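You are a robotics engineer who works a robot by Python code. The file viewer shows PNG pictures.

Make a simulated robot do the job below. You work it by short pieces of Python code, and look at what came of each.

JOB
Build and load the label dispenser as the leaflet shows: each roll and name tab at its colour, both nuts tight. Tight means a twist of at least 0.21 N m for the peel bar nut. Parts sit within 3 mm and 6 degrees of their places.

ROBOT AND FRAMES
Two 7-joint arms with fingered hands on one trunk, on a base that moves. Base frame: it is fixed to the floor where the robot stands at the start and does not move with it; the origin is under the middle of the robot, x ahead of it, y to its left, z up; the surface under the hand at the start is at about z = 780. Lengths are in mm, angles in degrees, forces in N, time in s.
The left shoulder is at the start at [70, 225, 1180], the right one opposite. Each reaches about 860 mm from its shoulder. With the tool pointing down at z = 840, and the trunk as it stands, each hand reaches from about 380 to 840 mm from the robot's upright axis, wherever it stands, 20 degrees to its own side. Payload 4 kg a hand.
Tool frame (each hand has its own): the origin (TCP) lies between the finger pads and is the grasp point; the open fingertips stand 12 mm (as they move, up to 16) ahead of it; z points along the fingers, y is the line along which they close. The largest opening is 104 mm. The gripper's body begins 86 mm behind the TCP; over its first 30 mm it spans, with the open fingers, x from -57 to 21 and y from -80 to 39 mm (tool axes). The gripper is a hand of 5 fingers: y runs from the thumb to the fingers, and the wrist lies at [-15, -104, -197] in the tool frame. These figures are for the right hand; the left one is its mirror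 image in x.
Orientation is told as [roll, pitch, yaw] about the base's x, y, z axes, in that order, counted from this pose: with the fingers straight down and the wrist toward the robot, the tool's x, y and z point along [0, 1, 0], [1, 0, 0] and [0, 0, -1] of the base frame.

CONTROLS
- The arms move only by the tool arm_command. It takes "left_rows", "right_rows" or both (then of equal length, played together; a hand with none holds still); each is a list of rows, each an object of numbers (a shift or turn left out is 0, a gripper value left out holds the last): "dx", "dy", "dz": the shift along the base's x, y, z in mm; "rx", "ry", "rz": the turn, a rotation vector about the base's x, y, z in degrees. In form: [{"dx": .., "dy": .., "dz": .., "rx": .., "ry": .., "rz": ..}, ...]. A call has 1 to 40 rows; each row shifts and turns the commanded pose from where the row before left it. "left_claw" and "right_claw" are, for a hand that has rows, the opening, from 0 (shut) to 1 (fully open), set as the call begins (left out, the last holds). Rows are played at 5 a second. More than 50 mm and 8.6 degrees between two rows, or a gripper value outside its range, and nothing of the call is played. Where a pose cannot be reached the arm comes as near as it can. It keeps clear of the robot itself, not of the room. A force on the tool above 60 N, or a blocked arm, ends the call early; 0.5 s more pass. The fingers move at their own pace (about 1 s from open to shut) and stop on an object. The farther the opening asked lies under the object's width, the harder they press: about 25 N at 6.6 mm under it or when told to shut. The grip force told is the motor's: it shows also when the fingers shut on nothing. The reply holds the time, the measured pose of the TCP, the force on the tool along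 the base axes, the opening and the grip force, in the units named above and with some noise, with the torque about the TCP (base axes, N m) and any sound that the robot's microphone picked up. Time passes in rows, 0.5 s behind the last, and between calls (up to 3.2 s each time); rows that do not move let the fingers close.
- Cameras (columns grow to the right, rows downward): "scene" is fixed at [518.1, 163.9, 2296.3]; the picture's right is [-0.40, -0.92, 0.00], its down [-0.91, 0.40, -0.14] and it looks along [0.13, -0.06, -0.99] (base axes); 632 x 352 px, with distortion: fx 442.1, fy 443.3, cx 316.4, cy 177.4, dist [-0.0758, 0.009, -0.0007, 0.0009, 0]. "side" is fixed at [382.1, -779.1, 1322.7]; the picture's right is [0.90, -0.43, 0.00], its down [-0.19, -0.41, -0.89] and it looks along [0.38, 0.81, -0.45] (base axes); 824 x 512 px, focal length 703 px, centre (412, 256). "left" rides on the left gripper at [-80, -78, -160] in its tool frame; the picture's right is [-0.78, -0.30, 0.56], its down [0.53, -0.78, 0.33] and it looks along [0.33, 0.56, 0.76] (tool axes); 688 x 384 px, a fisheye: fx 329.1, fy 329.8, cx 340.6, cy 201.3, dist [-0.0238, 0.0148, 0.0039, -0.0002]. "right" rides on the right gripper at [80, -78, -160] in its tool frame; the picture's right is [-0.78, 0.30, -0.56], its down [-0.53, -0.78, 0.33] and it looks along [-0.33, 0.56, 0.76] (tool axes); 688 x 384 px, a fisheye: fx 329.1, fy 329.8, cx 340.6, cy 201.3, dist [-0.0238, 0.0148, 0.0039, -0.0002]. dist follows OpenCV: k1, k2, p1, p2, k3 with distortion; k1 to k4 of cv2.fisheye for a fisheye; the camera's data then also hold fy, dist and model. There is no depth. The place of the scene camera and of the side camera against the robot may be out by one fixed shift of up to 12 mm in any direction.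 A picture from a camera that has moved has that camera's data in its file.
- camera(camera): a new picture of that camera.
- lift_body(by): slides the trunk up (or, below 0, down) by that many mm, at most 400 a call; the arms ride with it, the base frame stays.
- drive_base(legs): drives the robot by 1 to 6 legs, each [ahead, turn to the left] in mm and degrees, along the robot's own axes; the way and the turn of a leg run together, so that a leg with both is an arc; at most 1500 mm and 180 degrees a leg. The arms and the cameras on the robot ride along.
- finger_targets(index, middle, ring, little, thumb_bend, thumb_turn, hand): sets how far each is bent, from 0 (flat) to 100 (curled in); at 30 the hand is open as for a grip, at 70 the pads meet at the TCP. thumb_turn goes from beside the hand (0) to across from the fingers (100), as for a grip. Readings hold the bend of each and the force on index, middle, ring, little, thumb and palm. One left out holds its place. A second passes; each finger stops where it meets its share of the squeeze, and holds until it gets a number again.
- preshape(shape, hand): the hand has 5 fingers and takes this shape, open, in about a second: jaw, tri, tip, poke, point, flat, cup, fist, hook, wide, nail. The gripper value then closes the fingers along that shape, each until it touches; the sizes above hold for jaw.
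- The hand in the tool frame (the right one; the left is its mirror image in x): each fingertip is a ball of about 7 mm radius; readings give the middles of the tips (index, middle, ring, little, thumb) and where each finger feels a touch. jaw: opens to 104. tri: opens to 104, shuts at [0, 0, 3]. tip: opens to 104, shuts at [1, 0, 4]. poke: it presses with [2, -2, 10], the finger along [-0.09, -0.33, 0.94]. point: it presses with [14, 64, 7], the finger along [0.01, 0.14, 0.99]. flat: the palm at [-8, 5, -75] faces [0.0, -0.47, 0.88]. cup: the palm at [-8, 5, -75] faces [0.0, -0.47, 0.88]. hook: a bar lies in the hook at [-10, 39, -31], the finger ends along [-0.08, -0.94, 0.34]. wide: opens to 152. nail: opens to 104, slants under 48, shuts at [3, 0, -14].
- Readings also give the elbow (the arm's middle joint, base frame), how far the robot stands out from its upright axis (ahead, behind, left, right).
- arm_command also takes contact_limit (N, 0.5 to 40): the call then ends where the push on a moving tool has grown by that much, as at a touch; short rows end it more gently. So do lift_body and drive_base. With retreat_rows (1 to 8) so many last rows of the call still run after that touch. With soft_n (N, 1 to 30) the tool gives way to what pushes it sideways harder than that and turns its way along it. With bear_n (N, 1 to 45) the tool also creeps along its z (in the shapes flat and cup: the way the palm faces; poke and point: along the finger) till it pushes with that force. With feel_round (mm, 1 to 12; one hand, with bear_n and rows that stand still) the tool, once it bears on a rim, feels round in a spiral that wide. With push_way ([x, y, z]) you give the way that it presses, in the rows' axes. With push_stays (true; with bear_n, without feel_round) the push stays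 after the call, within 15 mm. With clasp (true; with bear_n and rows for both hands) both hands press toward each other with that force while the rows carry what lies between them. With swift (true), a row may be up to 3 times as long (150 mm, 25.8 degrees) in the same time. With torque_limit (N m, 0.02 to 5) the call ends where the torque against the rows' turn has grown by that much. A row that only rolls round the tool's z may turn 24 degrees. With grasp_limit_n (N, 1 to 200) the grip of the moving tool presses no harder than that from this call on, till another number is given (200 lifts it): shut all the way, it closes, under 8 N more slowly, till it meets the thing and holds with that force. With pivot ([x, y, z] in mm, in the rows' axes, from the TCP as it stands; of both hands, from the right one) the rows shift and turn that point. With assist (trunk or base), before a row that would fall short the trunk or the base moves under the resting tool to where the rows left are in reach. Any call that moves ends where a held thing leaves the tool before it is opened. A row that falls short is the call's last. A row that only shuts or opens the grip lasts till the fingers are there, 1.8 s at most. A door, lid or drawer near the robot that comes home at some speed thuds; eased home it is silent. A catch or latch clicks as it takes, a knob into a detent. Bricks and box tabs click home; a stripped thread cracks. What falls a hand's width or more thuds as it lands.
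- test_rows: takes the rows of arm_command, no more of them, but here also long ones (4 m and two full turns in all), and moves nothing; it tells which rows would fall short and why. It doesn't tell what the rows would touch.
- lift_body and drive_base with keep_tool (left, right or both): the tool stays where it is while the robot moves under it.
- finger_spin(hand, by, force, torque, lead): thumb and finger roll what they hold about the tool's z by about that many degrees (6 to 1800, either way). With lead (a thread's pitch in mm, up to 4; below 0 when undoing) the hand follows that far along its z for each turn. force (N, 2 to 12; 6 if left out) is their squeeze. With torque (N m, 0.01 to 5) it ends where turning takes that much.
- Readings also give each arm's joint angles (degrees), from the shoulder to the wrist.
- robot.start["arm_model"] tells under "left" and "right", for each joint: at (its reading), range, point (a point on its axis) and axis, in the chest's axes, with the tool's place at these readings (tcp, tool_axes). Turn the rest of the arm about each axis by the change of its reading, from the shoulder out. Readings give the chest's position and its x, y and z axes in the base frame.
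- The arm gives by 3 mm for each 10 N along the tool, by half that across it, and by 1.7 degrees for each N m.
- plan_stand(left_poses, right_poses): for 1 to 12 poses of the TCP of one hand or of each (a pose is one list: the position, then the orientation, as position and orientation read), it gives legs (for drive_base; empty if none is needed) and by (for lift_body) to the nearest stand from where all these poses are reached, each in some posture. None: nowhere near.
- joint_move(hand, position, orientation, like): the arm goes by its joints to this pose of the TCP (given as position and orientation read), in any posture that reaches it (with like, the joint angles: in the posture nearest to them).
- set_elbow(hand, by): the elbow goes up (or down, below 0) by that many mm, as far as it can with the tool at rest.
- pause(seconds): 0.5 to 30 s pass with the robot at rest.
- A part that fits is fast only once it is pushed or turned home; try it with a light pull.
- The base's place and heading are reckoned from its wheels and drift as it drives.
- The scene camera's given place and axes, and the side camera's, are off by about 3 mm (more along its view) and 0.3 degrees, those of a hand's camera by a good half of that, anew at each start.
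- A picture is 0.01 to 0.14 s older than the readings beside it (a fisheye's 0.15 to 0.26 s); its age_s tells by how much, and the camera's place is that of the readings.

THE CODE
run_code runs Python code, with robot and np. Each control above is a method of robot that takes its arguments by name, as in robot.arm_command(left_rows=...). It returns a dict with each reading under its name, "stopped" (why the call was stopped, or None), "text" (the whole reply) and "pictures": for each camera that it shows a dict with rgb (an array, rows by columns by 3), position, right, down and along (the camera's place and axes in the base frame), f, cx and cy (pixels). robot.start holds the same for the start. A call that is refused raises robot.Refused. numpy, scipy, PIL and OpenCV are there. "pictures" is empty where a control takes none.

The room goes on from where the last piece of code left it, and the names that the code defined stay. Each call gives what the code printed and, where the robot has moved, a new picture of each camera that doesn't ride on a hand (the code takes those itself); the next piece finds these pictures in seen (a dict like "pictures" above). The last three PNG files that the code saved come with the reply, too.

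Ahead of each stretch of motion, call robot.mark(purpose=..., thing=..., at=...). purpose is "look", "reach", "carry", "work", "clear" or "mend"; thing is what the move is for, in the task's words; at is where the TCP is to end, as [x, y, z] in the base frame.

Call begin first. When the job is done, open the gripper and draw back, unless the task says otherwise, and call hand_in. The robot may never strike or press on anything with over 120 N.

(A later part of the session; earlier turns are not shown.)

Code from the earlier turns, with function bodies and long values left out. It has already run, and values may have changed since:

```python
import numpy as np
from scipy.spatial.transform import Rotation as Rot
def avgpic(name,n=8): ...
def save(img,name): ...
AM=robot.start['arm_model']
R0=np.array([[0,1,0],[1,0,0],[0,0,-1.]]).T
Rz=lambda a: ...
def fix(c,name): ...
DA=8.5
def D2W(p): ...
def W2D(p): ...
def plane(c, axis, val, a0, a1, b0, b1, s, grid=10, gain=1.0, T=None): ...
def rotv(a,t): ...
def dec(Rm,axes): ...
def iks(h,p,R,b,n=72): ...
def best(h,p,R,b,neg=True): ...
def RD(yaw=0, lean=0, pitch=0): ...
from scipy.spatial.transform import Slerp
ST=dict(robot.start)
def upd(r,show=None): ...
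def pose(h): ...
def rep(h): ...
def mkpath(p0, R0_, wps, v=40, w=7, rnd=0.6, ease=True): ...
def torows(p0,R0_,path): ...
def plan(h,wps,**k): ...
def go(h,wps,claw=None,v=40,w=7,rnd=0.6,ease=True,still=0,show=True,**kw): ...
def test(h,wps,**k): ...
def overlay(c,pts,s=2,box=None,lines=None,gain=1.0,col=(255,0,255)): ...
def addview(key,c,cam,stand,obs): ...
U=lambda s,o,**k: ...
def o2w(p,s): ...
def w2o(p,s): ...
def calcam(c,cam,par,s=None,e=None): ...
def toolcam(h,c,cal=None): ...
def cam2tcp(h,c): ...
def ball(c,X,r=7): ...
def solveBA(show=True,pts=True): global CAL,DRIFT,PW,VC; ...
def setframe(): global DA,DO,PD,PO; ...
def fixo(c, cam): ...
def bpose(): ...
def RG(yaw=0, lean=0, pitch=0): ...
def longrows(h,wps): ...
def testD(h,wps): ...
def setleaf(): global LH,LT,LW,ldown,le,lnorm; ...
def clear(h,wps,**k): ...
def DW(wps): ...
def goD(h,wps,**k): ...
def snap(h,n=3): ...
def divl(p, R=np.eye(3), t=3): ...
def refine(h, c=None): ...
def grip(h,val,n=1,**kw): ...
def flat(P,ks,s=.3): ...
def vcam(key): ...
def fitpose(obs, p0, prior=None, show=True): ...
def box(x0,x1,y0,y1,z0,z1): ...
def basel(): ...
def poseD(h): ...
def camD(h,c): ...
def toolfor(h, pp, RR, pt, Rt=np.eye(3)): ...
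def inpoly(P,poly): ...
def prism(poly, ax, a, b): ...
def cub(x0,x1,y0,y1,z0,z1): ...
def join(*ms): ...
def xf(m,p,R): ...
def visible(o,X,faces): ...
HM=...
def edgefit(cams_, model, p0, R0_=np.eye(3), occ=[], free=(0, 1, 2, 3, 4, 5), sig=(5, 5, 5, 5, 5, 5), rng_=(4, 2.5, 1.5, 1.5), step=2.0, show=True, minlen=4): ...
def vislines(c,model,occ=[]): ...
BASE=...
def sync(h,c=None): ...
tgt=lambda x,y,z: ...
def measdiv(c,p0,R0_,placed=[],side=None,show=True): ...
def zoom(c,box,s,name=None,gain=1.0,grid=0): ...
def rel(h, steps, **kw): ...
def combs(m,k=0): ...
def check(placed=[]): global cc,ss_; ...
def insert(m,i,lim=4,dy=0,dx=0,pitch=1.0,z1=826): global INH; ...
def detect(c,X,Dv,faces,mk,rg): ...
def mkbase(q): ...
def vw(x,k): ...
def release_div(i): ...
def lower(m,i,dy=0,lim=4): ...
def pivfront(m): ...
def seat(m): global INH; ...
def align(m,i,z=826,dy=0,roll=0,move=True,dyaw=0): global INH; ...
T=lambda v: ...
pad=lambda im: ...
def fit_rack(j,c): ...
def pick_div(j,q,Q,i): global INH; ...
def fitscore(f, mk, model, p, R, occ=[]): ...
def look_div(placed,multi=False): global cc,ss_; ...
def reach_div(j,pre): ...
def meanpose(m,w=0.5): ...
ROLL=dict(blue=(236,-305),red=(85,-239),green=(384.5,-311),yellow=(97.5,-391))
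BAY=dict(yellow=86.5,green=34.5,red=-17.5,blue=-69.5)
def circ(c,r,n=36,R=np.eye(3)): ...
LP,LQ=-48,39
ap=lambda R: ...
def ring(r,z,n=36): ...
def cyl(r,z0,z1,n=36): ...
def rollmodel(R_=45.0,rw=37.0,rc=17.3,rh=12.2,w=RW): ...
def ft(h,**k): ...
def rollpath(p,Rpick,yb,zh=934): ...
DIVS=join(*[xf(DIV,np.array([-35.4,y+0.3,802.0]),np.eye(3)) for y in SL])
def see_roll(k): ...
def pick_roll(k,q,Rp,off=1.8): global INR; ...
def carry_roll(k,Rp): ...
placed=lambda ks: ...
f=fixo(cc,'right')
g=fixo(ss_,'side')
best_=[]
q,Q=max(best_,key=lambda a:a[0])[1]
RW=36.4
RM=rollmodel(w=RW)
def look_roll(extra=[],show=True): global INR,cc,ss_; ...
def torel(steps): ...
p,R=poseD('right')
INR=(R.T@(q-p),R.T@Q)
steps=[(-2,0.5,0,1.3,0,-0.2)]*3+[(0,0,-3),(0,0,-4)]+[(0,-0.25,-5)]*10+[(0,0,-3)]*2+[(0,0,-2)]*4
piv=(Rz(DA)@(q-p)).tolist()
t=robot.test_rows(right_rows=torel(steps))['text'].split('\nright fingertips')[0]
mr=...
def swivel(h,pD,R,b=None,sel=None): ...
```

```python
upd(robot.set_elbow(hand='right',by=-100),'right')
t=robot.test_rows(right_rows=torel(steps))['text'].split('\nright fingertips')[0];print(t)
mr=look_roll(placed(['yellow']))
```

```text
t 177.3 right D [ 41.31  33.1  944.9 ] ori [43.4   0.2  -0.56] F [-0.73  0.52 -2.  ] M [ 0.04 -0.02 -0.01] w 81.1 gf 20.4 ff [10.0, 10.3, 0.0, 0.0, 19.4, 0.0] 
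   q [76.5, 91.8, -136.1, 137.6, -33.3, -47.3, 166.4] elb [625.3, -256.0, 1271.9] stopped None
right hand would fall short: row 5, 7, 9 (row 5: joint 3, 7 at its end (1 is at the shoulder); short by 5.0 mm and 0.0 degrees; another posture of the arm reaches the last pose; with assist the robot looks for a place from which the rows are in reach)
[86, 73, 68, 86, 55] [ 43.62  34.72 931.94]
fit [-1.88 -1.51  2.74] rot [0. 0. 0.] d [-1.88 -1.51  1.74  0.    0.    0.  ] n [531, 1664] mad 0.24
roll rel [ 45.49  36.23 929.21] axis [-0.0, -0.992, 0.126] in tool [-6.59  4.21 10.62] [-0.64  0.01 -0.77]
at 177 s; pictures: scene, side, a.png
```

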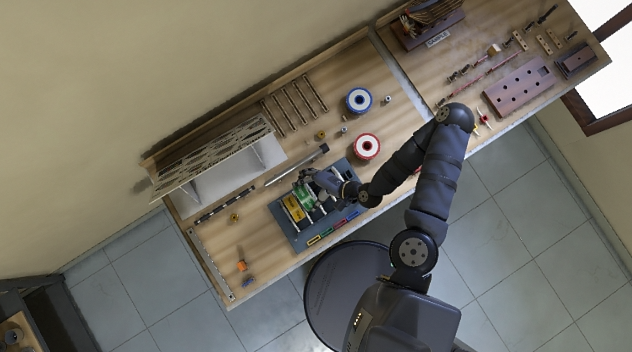

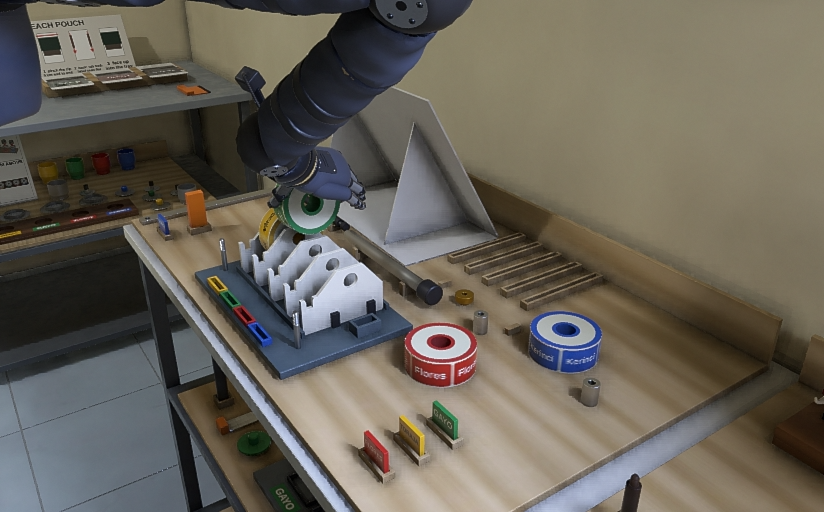

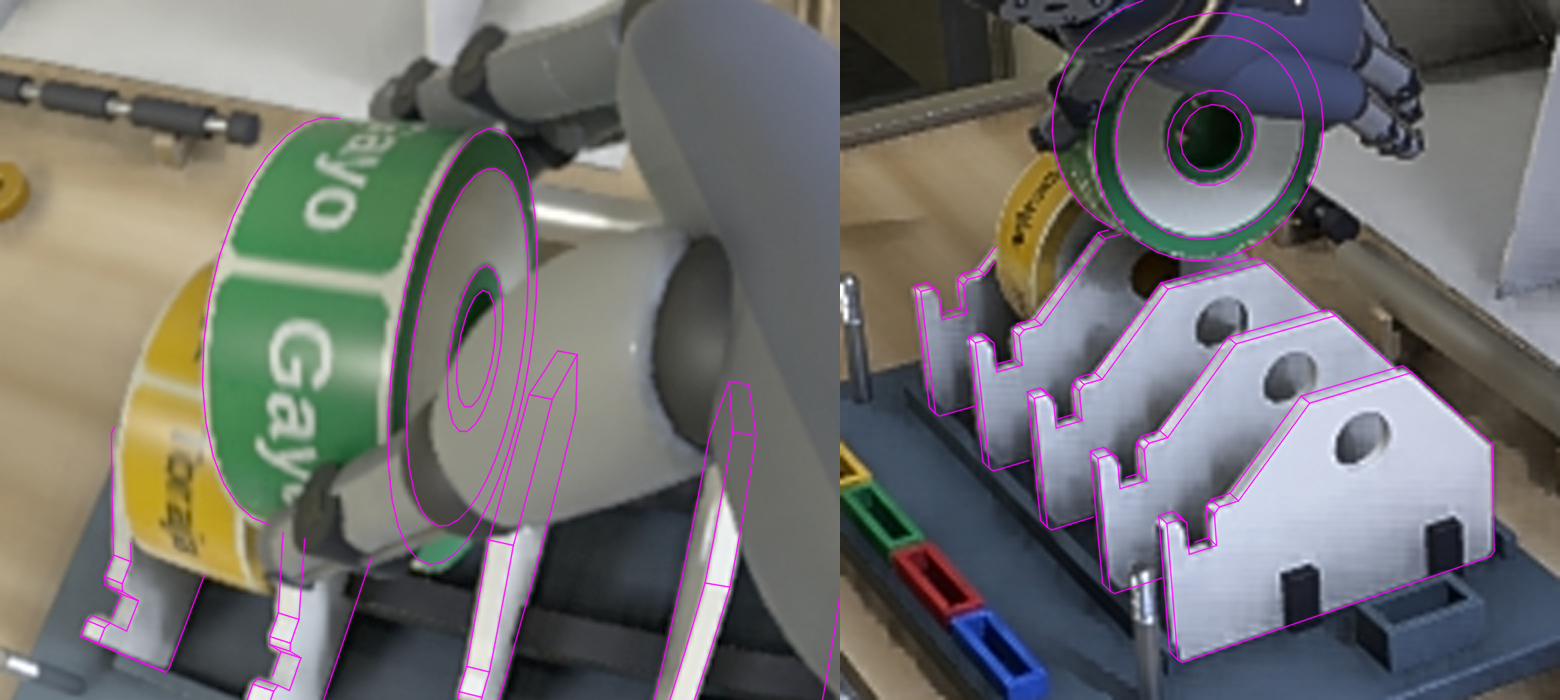

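```python
q,Q,pb=mr;p,R=poseD('right')
def pivrows(steps,piv):
    # TCP rows equal to rows about a pivot that rides with the tool (D frame)
    out=[];piv=np.array(piv,float)
    for s in steps:
        s=np.array(list(s)+[0]*(6-len(s)),float);Rr=Rot.from_rotvec(np.radians(s[3:])).as_matrix();n=Rr@piv
        out.append((*(s[:3]+piv-n),*s[3:]));piv=n
    return out
for ph in [-15,-10,-5,0,5,10,15]:
    steps=[(-2.2,0.5,0,1.3,ph/3,0)]*3+[(0,0,-3),(0,0,-4)]+[(0,-0.25,-5)]*10+[(0,0,-3)]*2+[(0,0,-2)]*4
    print(ph,robot.test_rows(right_rows=torel(pivrows(steps,q-p)))['text'].split('\nright fingertips')[0][:200])
```

```text
-15 every row is in reach
-10 every row is in reach
-5 every row is in reach
0 right hand would fall short: row 4, 6, 8, 10, 12 (row 4: joint 3, 7 at its end (1 is at the shoulder); short by 5.0 mm and 1.0 degrees; another posture of the arm reaches the last pose; with assist th
5 right hand would fall short: row 6, 8, 10, 12, 14, 16 (row 6: joint 3, 7 at its end (1 is at the shoulder); short by 6.0 mm and 0.0 degrees; another posture of the arm reaches the last pose; with assi
10 right hand would fall short: row 9, 11, 13, 15, 18, 21 (row 9: joint 3, 7 at its end (1 is at the shoulder); short by 8.0 mm and 1.0 degrees; another posture of the arm reaches the last pose; with ass
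15 right hand would fall short: row 11, 13, 15, 18, 21 (row 11: joint 3, 7 at its end (1 is at the shoulder); short by 7.0 mm and 0.0 degrees; another posture of the arm reaches the last pose; with assis
at 177 s; pictures: scene, side
```

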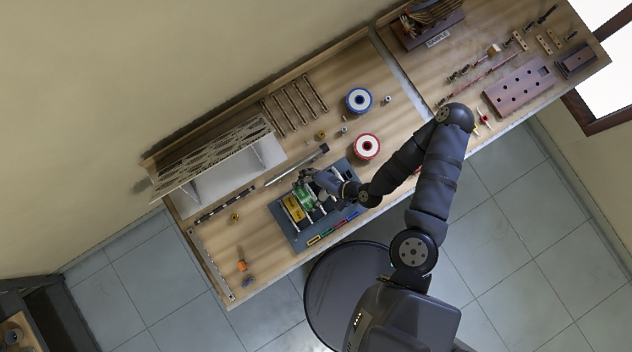

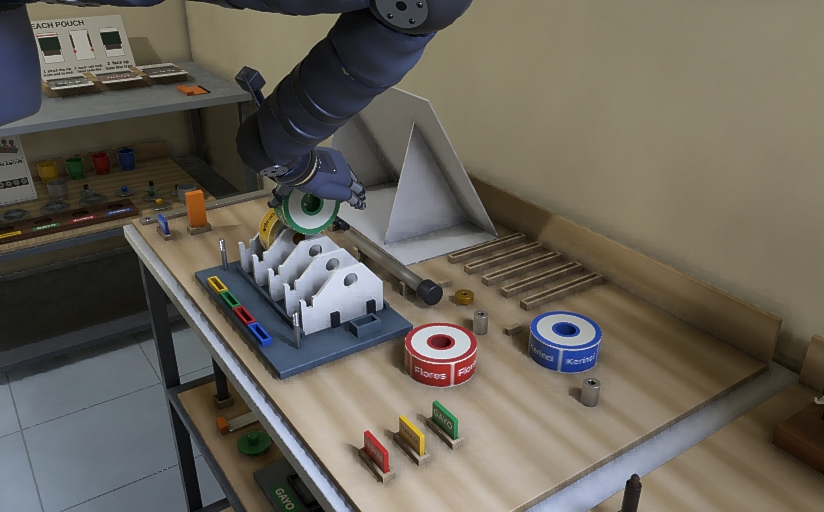

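```python
steps=[(-2.3,0.4,0.3,1.3,-8/3,0.2)]*3+[(0,0,0)]*2
r=rel('right',pivrows(steps,q-p));mr=look_roll(placed(['yellow']))
```

```text
t 181.3 right D [ 32.16  34.12 944.2 ] ori [47.2  -8.    0.14] F [-0.65 -0.3  -1.  ] M [-0.02 -0.01 -0.01] w 80.9 gf 19.2 ff [9.8, 10.2, 0.1, 0.0, 19.5, 0.0] 
   q [-29.7, 86.7, -37.1, 136.0, -51.0, -54.8, 172.4] elb [626.4, -254.9, 1254.7] stopped None
[87, 72, 67, 87, 68] [ 36.51  36.15 932.75]
fit [-1.62 -3.52  3.8 ] rot [0. 0. 0.] d [-1.62 -3.52  2.8   0.    0.    0.  ] n [451, 1624] mad 0.27
roll rel [ 38.13  39.67 928.95] axis [0.004, -0.998, 0.069] in tool [-7.23  4.38 11.28] [-0.63  0.01 -0.78]
at 181 s; pictures: scene, side, a.png
```

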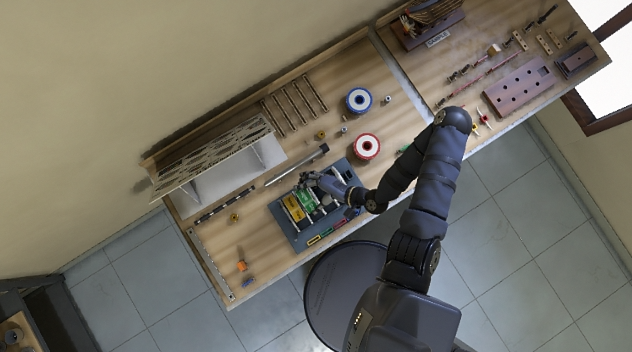

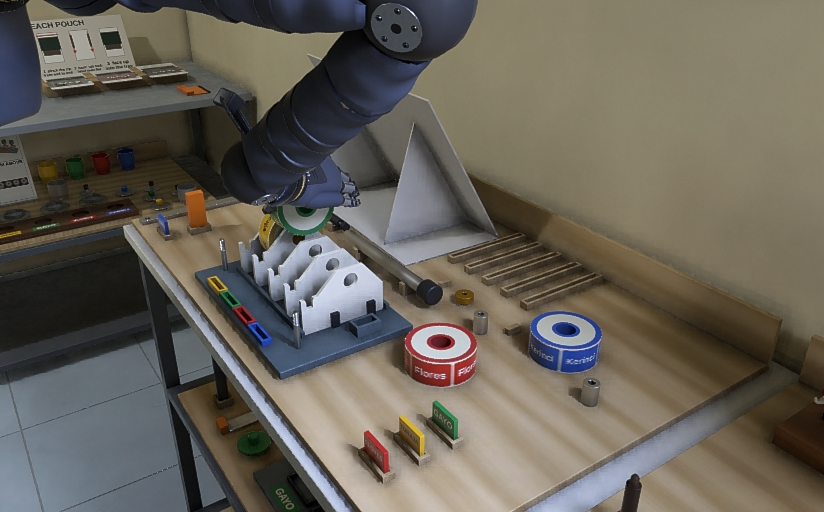

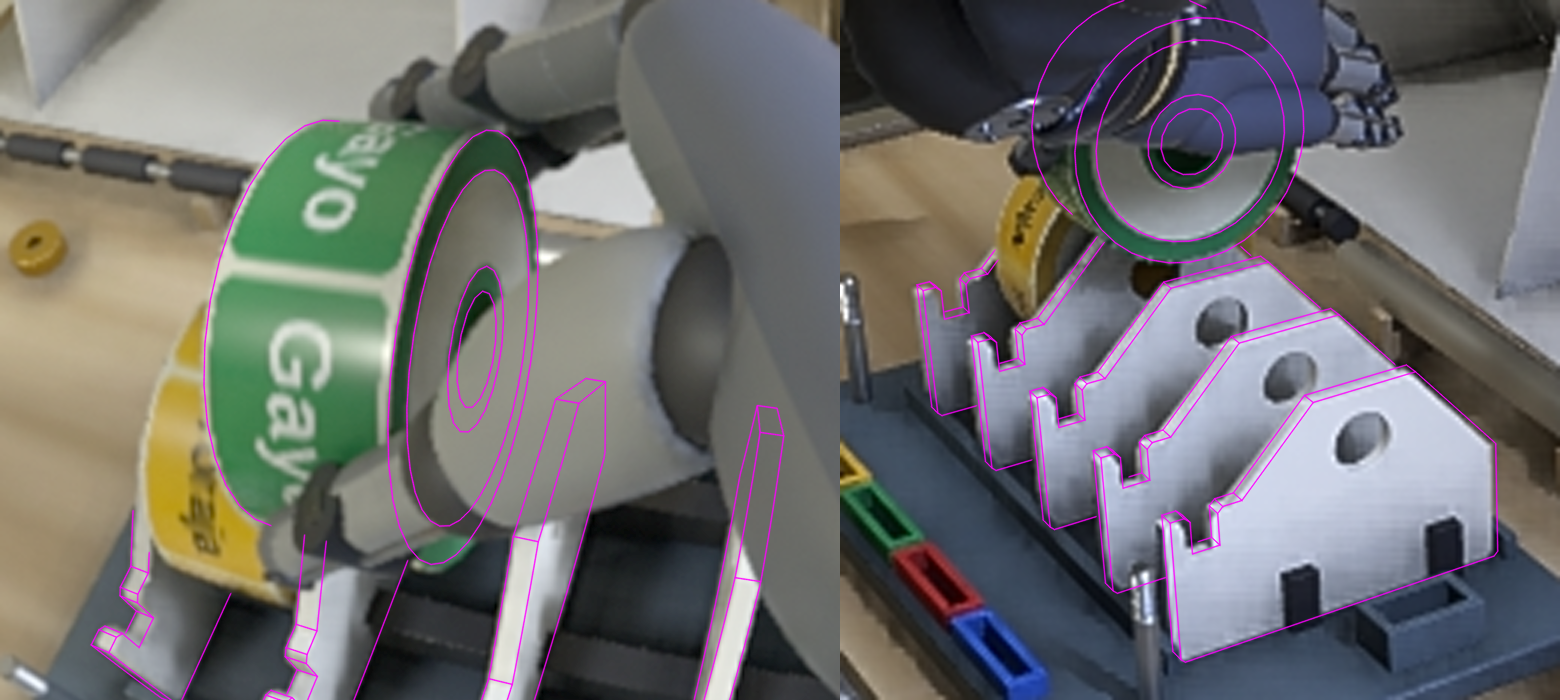

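```python
steps=[(0.3,-0.8,-2),(0,-0.5,-4)]+[(0,-0.28,-5)]*10+[(0,0,-3)]*2+[(0,0,-2)]*4
t=robot.test_rows(right_rows=torel(steps))['text'].split('\nright fingertips')[0];print(t)
if 'every row' in t:
    r=rel('right',steps,contact_limit=3.5)
    upd(robot.pause(seconds=0.5));print('meanF',np.array(ST['right_mean force'])@Rz(DA),ST['right_finger forces'])
    mr=look_roll(placed(['yellow']))
```

```text
every row is in reach
t 185.6 right D [ 31.34  30.2  880.3 ] ori [47.2  -8.    0.04] F [-0.21 -0.68 -1.3 ] M [-0.01  0.    0.  ] w 81.1 gf 20.4 ff [10.6, 10.4, 0.0, 0.0, 19.6, 0.1] 
   q [-28.1, 73.7, -39.0, 124.1, -58.4, -47.6, 171.8] elb [589.2, -269.0, 1189.3] stopped stopped in row 18 (right hand): the force on the tool changed by as much as was asked; the commanded pose now lies on the row's line, as far along as the tool got
meanF [ 0.62  0.13 -1.43] [10.4, 10.3, 0.0, 0.0, 19.6, 0.1]
[87, 69, 69, 87, 65] [ 35.15  32.88 867.36]
fit [-2.15 -1.37  2.6 ] rot [0. 0. 0.] d [-2.15 -1.37  1.6   0.    0.    0.  ] n [570, 1517] mad 0.25
roll rel [ 37.3   34.25 864.75] axis [0.005, -0.998, 0.055] in tool [-5.94  3.36  9.85] [-0.64  0.01 -0.77]
at 186 s; pictures: scene, side, a.png
```

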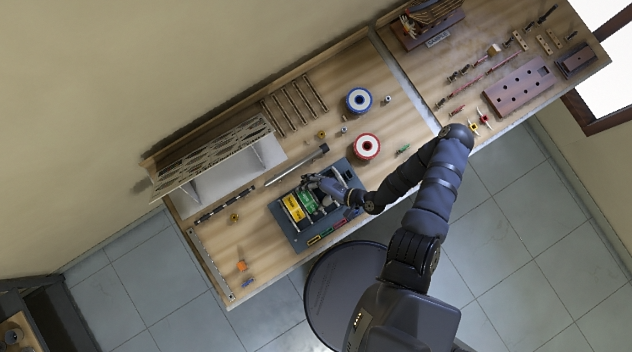

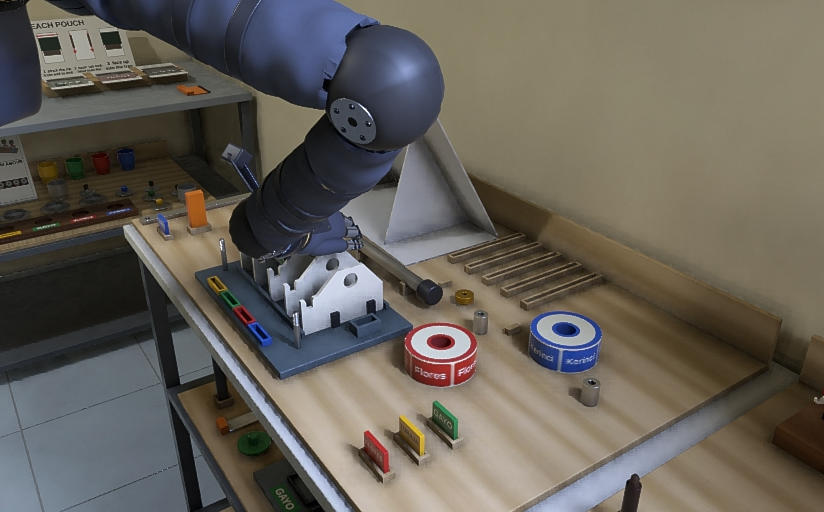

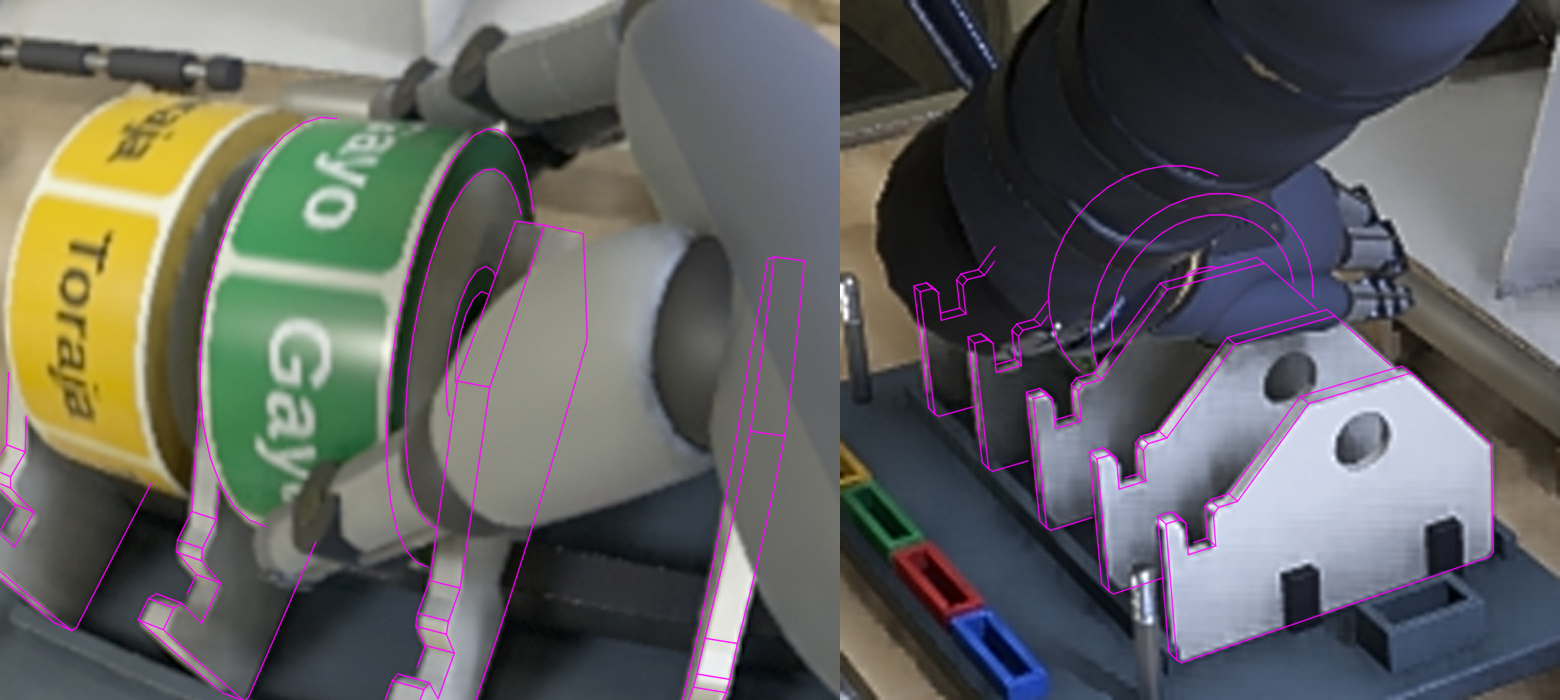

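```python
rel('right',[(0.4,1.2,0),(0.3,1.0,-0.8)],show=False)
def release_roll(k):
    p,R=poseD('right');robot.mark(purpose='clear',thing=k+' roll',at=D2W(p+[0,-10,65]).round().tolist())
    ft('right',index=25,middle=25,thumb_bend=27);sync('right')
def reach_roll(k,Rp,mid):
    p,R=poseD('right');x,y=ROLL[k];gg=np.array([x,y,810])-ap(Rp)*3
    sl=Slerp([0,1],Rot.from_matrix([pose('right')[1],Rp]))
    wp=[(p+[0,-3,35],None,20),(p+[3,-30,66],sl(0.1).as_matrix()),(mid,sl(0.62).as_matrix()),(gg+[0,0,62]-ap(Rp)*14,Rp)]
    t=robot.test_rows(right_rows=plan('right',DW(wp+[(gg,Rp)]),w=7.5,rnd=0.5))['text'].split('\nright fingertips')[0];print(t)
    if 'every row' not in t: return None
    robot.mark(purpose='reach',thing=k+' roll',at=D2W(gg).round().tolist())
    goD('right',wp,w=7.5,rnd=0.5,still=2)
    c,f,q=see_roll(k);save(overlay(f,None,1.9,None,vislines(f,xf(RM,q,np.eye(3))),1.3),'a.png');return c,q
release_roll('green')
Rr_=RG(45,LP);res=reach_roll('red',Rr_,[55,-150,940])
```

```text
t 188.0 right D [ 33.2   32.34 878.7 ] ori [47.1  -8.1   0.14] F [-0.49  0.08  0.8 ] M [-0.01 -0.02 -0.01] w 91.7 gf 0.1 ff [0.0, 0.0, 0.0, 0.1, 0.0, 0.0] 
   q [-27.6, 73.1, -39.0, 123.8, -58.1, -47.3, 171.0] elb [589.1, -268.0, 1188.3] stopped None
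  tips [[14.9, 54.6, 3.7], [-16.1, 65.4, 6.0], [-28.8, 71.7, -4.7], [-46.8, 65.3, -25.0], [-1.6, -49.6, 4.4]] bend [32.0, 25.0, 21.0, 18.0, 34.0, 99.0] touch [[10.2, 41.4, -8.0], [-15.4, 48.0, 6.2], None, None, [0.3, -35.2, -15.4]]
every row is in reach
t 192.0 right D [  72.48 -225.39  873.2 ] ori [-47.6    0.    45.14] F [ 0.46 -0.27  0.1 ] M [-0.03  0.01  0.01] w 112.0 gf 0.1 ff [0.0, 0.1, 0.0, 0.0, 0.1, 0.0] 
   q [-49.4, 94.1, -34.7, 126.6, -36.6, -78.8, 89.5] elb [639.8, -242.1, 1285.0] stopped None
fit [  83.98 -236.09  808.36] rot [0. 0. 0.] d [-1.02  2.91  0.36  0.    0.    0.  ] n [325] mad 0.31
at 192 s; pictures: scene, side, a.png
```

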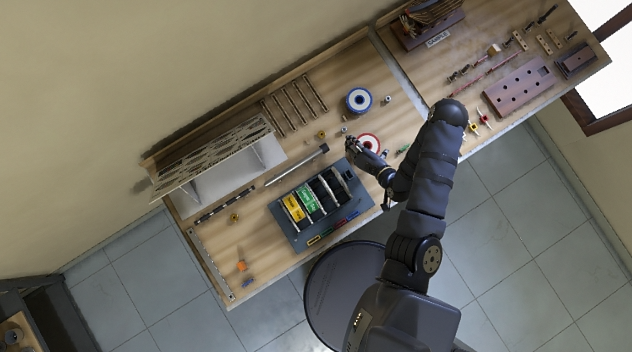

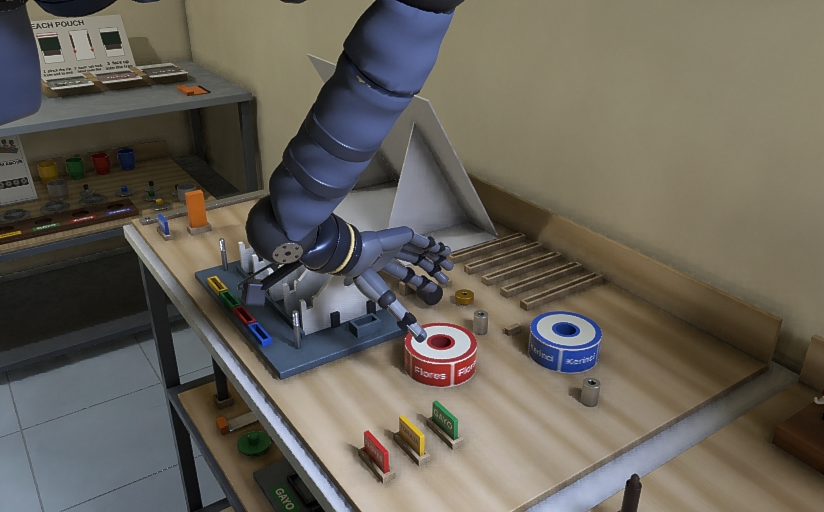

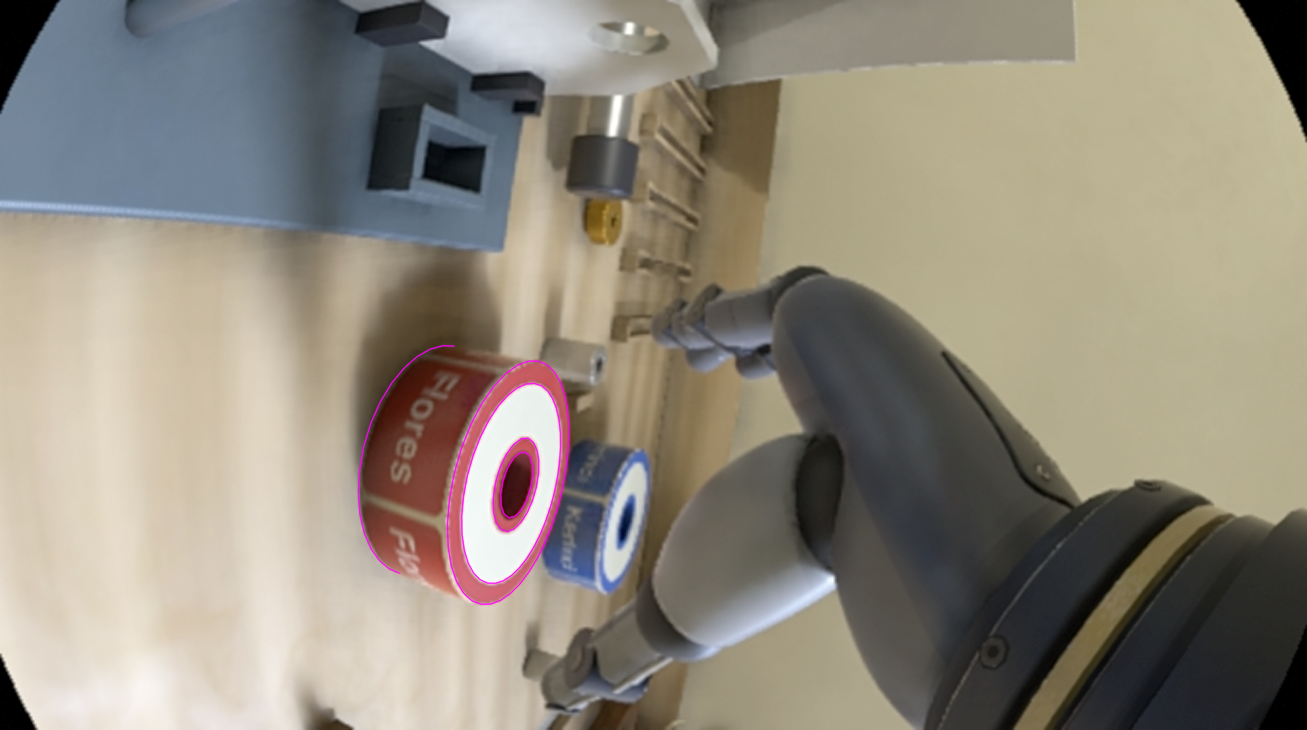

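```python
c_red,qr=res
Rq=Rz(DA)@Rot.from_euler('xy',[47.0,-8],degrees=True).as_matrix()@R0
def pick_roll(k,q,Rp,off=2.5):
    global INR
    g=q-ap(Rp)*off+[0,0,0.5]
    r=goD('right',[(g+[0,0,32],Rp,20),(g,Rp,14)],rnd=0.5,still=1)
    if r['stopped'] or np.linalg.norm(ST['right_ft_force'])>4: return False
    ft('right',index=70,middle=70,thumb_bend=70)
    sync('right');p,R=poseD('right');INR=(np.array([-6.5,3.2,10.0]),(Rz(-DA)@RG(0,-50)).T);return True
def carry_roll(k,Rp,via=None):
    p,R=poseD('right');wp,tp=rollpath(p,Rp,BAY[k]+2,zh=936);tp[0]-=2
    if via: wp=via(p)+wp[-2:]
    wp[-2]=(tp+[0,-12,14],Rq);wp[-1]=(tp,Rq,12)
    rows=plan('right',DW(wp+[(tp-[0,2,72],Rq,20)]),w=7.5,rnd=0.5);t=robot.test_rows(right_rows=rows)['text']
    if 'every row is in reach' not in t: print(t);return False
    robot.mark(purpose='carry',thing=k+' roll',at=D2W(tp-[0,0,72]).round().tolist())
    goD('right',wp,w=7.5,rnd=0.5,still=3);print(ST['right_mean force'],ST['right_fingertips'],ST['right_touch']);return True
via=lambda p:[(p+[0,0,22],Rr_,14),(p+[0,0,70],RG(42,-42)),([62,-170,945],RG(25,-8)),([42,-85,960],RG(8,30))]
if pick_roll('red',qr,Rr_) and ST['right_grip_width']>75 and carry_roll('red',Rr_,via): mr=look_roll(placed(['yellow','green']))
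```

```text
t 193.5 right D [  84.04 -235.59  810.5 ] ori [-48.1   -0.1   45.04] F [-0.11 -0.08 -0.8 ] M [-0.01  0.02  0.  ] w 112.0 gf 0.0 ff [0.0, 0.1, 0.1, 0.0, 0.0, 0.1] 
   q [-43.0, 78.6, -34.4, 113.5, -42.2, -68.6, 82.2] elb [593.8, -277.0, 1219.8] stopped None
t 194.8 right D [  83.08 -234.63  810.5 ] ori [-48.    -0.5   45.24] F [-0.1 -1.3  3.9] M [0.11 0.03 0.02] w 86.1 gf 22.1 ff [14.1, 8.7, 0.0, 0.0, 20.8, 0.0] 
   q [-43.2, 78.9, -34.3, 113.7, -42.4, -68.7, 82.7] elb [595.6, -278.3, 1221.3] stopped None
  tips [[13.5, 50.0, 5.3], [-12.4, 48.7, 7.6], [-28.8, 71.7, -4.7], [-46.4, 63.0, -23.0], [-0.8, -50.4, 4.4]] bend [35.0, 37.0, 21.0, 22.0, 34.0, 98.0] touch [[10.4, 41.7, -11.6], [-12.9, 45.1, 6.8], None, None, [-1.4, -41.5, -16.1]]
t 201.9 right D [ 34.58 -19.19 948.8 ] ori [46.3  -7.8   0.14] F [ 0.36  0.35 -1.9 ] M [ 0.01  0.02 -0.03] w 85.3 gf 19.1 ff [10.0, 9.1, 0.1, 0.0, 19.3, 0.0] 
   q [-48.5, 9.4, 32.3, 134.7, 58.4, -35.4, 21.1] elb [275.4, -241.3, 1061.7] stopped None
[0.45, 0.04, -1.91] [[14.1, 50.6, 5.7], [-14.8, 48.4, 7.1], [-28.8, 71.7, -4.7], [-46.4, 63.0, -23.0], [-0.8, -50.4, 4.4]] [[13.0, 41.1, -9.9], [-14.2, 44.5, 7.1], None, None, [-0.9, -40.6, -16.1]]
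[30, 85, 85, 78, 75] [ 36.49 -15.61 940.75]
fit [-0.96  0.04  1.45] rot [0. 0. 0.] d [-0.96  0.04  0.45  0.    0.    0.  ] n [653, 1578] mad 0.24
roll rel [ 37.45 -15.66 939.29] axis [0.008, -0.999, -0.05] in tool [-2.5   1.81  5.92] [-0.73 -0.   -0.69]
at 202 s; pictures: scene, side, a.png
```

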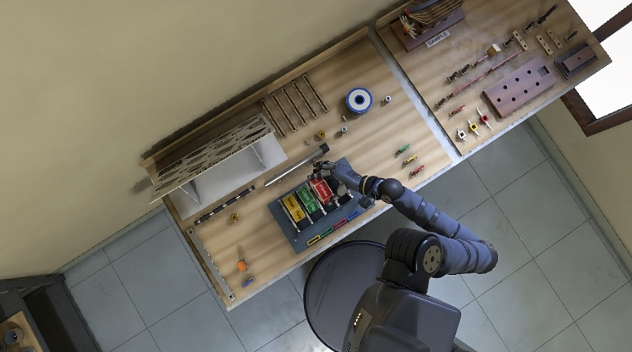

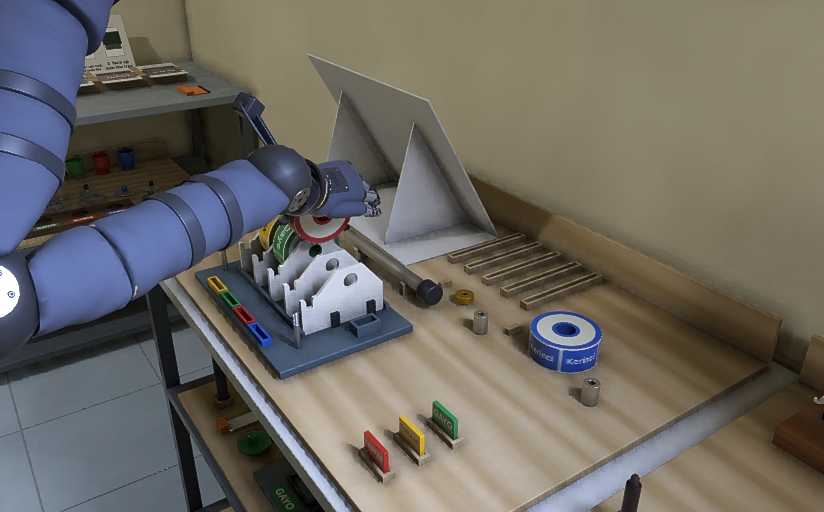

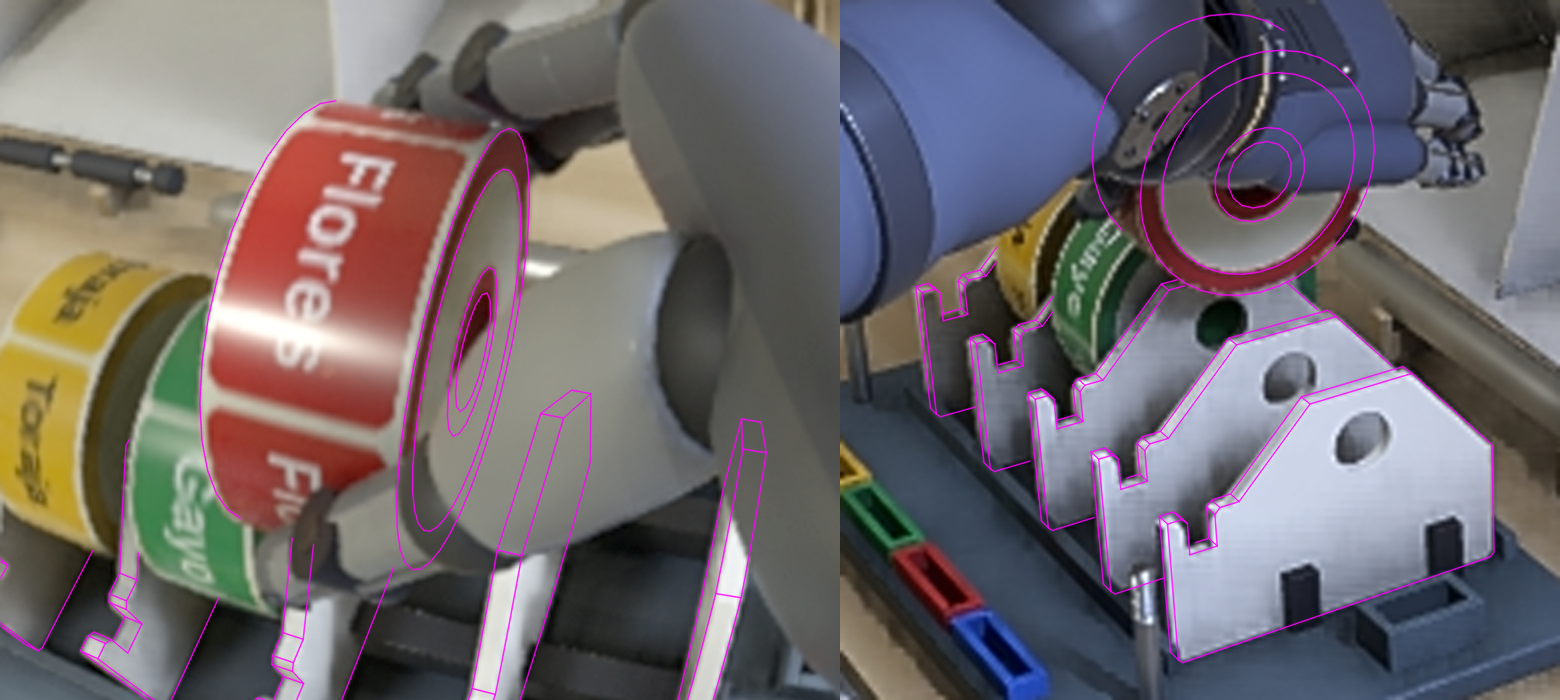

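```python
def lower_roll(k,mr,tilt,extra,ph=0):
    q,Q,pb=mr;p,R=poseD('right');a=Q[:,2];t0=np.degrees(np.arcsin(a[2]));yw=np.degrees(np.arcsin(a[0]));c=q-pb
    yf=BAY[k]+0.3+41*np.sin(np.radians(tilt));d=c[2]-862
    d0=max(0,c[2]-934)
    steps=[((38-c[0])/3,(yf-c[1])/3,-d0/3,(t0-tilt)/3,ph/3,-yw/3)]*3;d-=d0
    n=int((d-12)//5);steps+=[(0,0,-(d-12-5*n))]+[(0,0,-5)]*n+[(0,0,-3)]*2+[(0,0,-2)]*4
    steps=pivrows(steps,q-p)
    t=robot.test_rows(right_rows=torel(steps))['text'].split('\nright fingertips')[0];print(t)
    if 'every row' not in t: return mr
    r=rel('right',steps,contact_limit=3.5)
    upd(robot.pause(seconds=0.5));print('meanF',np.array(ST['right_mean force'])@Rz(DA),ST['right_finger forces'])
    return look_roll(extra)
mr=lower_roll('red',mr,2.3,placed(['yellow','green']))
```

```text
every row is in reach
t 207.0 right D [ 33.27 -18.48 874.3 ] ori [41.8  -7.7   0.54] F [-0.02  0.51 -1.5 ] M [ 0.02 -0.03  0.  ] w 85.1 gf 20.1 ff [10.9, 9.1, 0.1, 0.0, 18.9, 0.0] 
   q [-48.2, 13.6, 22.2, 124.3, 49.5, -23.9, 22.3] elb [294.5, -250.1, 1062.2] stopped stopped in row 22 (right hand): the force on the tool changed by as much as was asked; the commanded pose now lies on the row's line, as far along as the tool got
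meanF [ 0.79 -0.21 -1.05] [10.7, 8.9, 0.0, 0.0, 19.1, 0.1]
[84, 77, 77, 84, 49] [ 36.4  -16.67 866.09]
fit [-0.62 -1.46  1.26] rot [0. 0. 0.] d [-0.62 -1.46  0.26  0.    0.    0.  ] n [794, 1263] mad 0.34
roll rel [ 37.02 -15.2  864.82] axis [-0.001, -1.0, 0.014] in tool [-1.88  1.98  6.03] [-0.74 -0.01 -0.68]
at 207 s; pictures: scene, side, a.png
```

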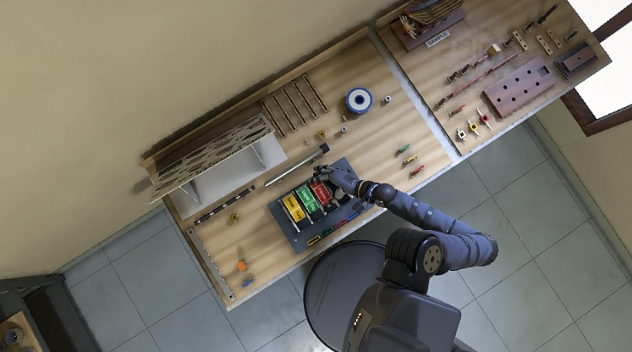

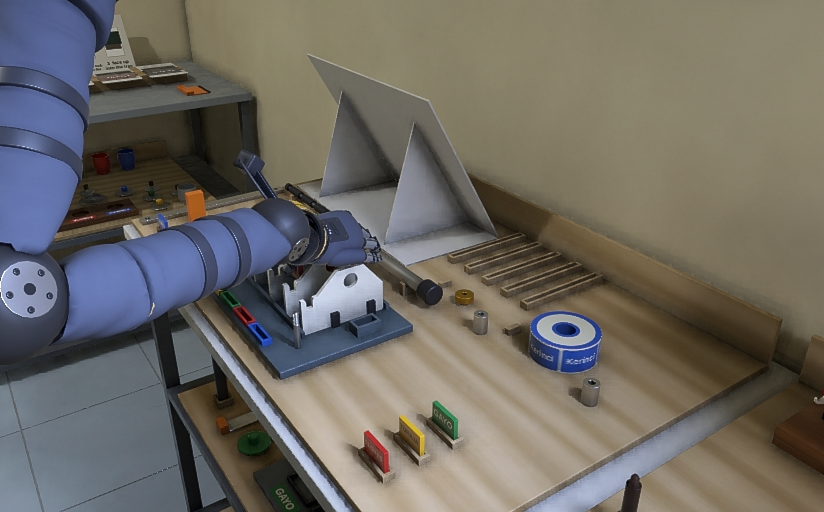

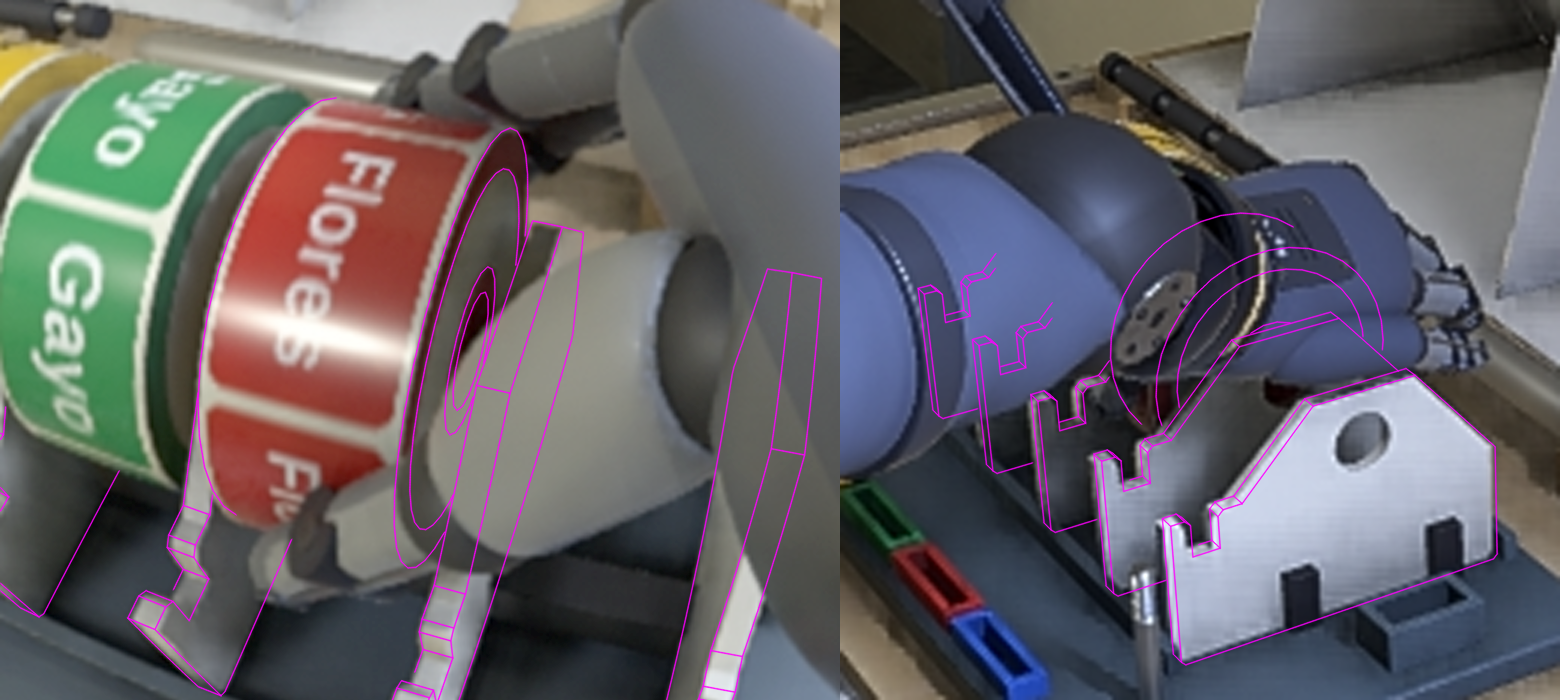

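```python
release_roll('red')
Rb_=RG(40,LP);res=reach_roll('blue',Rb_,[140,-200,935])
```

```text
t 208.5 right D [ 33.06 -18.55 874.7 ] ori [41.7  -7.8   0.54] F [-0.08  0.11  0.4 ] M [-0.01  0.02  0.  ] w 111.2 gf 0.0 ff [0.0, 0.0, 0.1, 0.1, 0.0, 0.0] 
   q [-48.3, 13.6, 22.2, 124.3, 49.5, -23.9, 22.3] elb [294.5, -250.1, 1062.2] stopped None
  tips [[6.7, 63.5, 1.1], [-11.9, 68.0, 3.1], [-28.8, 71.7, -4.7], [-46.4, 63.0, -23.0], [-3.2, -61.0, 1.4]] bend [26.0, 25.0, 21.0, 22.0, 26.0, 99.0] touch [[12.1, 40.6, -10.0], [-13.8, 44.9, 7.1], None, None, [-0.4, -43.3, -1.2]]
every row is in reach
t 212.2 right D [ 227.43 -290.93  870.9 ] ori [-47.9    0.3   39.74] F [-0.61 -0.01  0.6 ] M [0.   0.   0.02] w 110.9 gf 0.1 ff [0.1, 0.0, 0.0, 0.0, 0.0, 0.1] 
   q [-42.0, 38.6, 31.0, 102.8, 3.4, -33.0, -5.2] elb [432.9, -289.8, 1086.5] stopped None
fit [ 233.81 -305.01  809.5 ] rot [0. 0. 0.] d [-2.19 -0.01  1.5   0.    0.    0.  ] n [323] mad 0.27
at 212 s; pictures: scene, side, a.png
```

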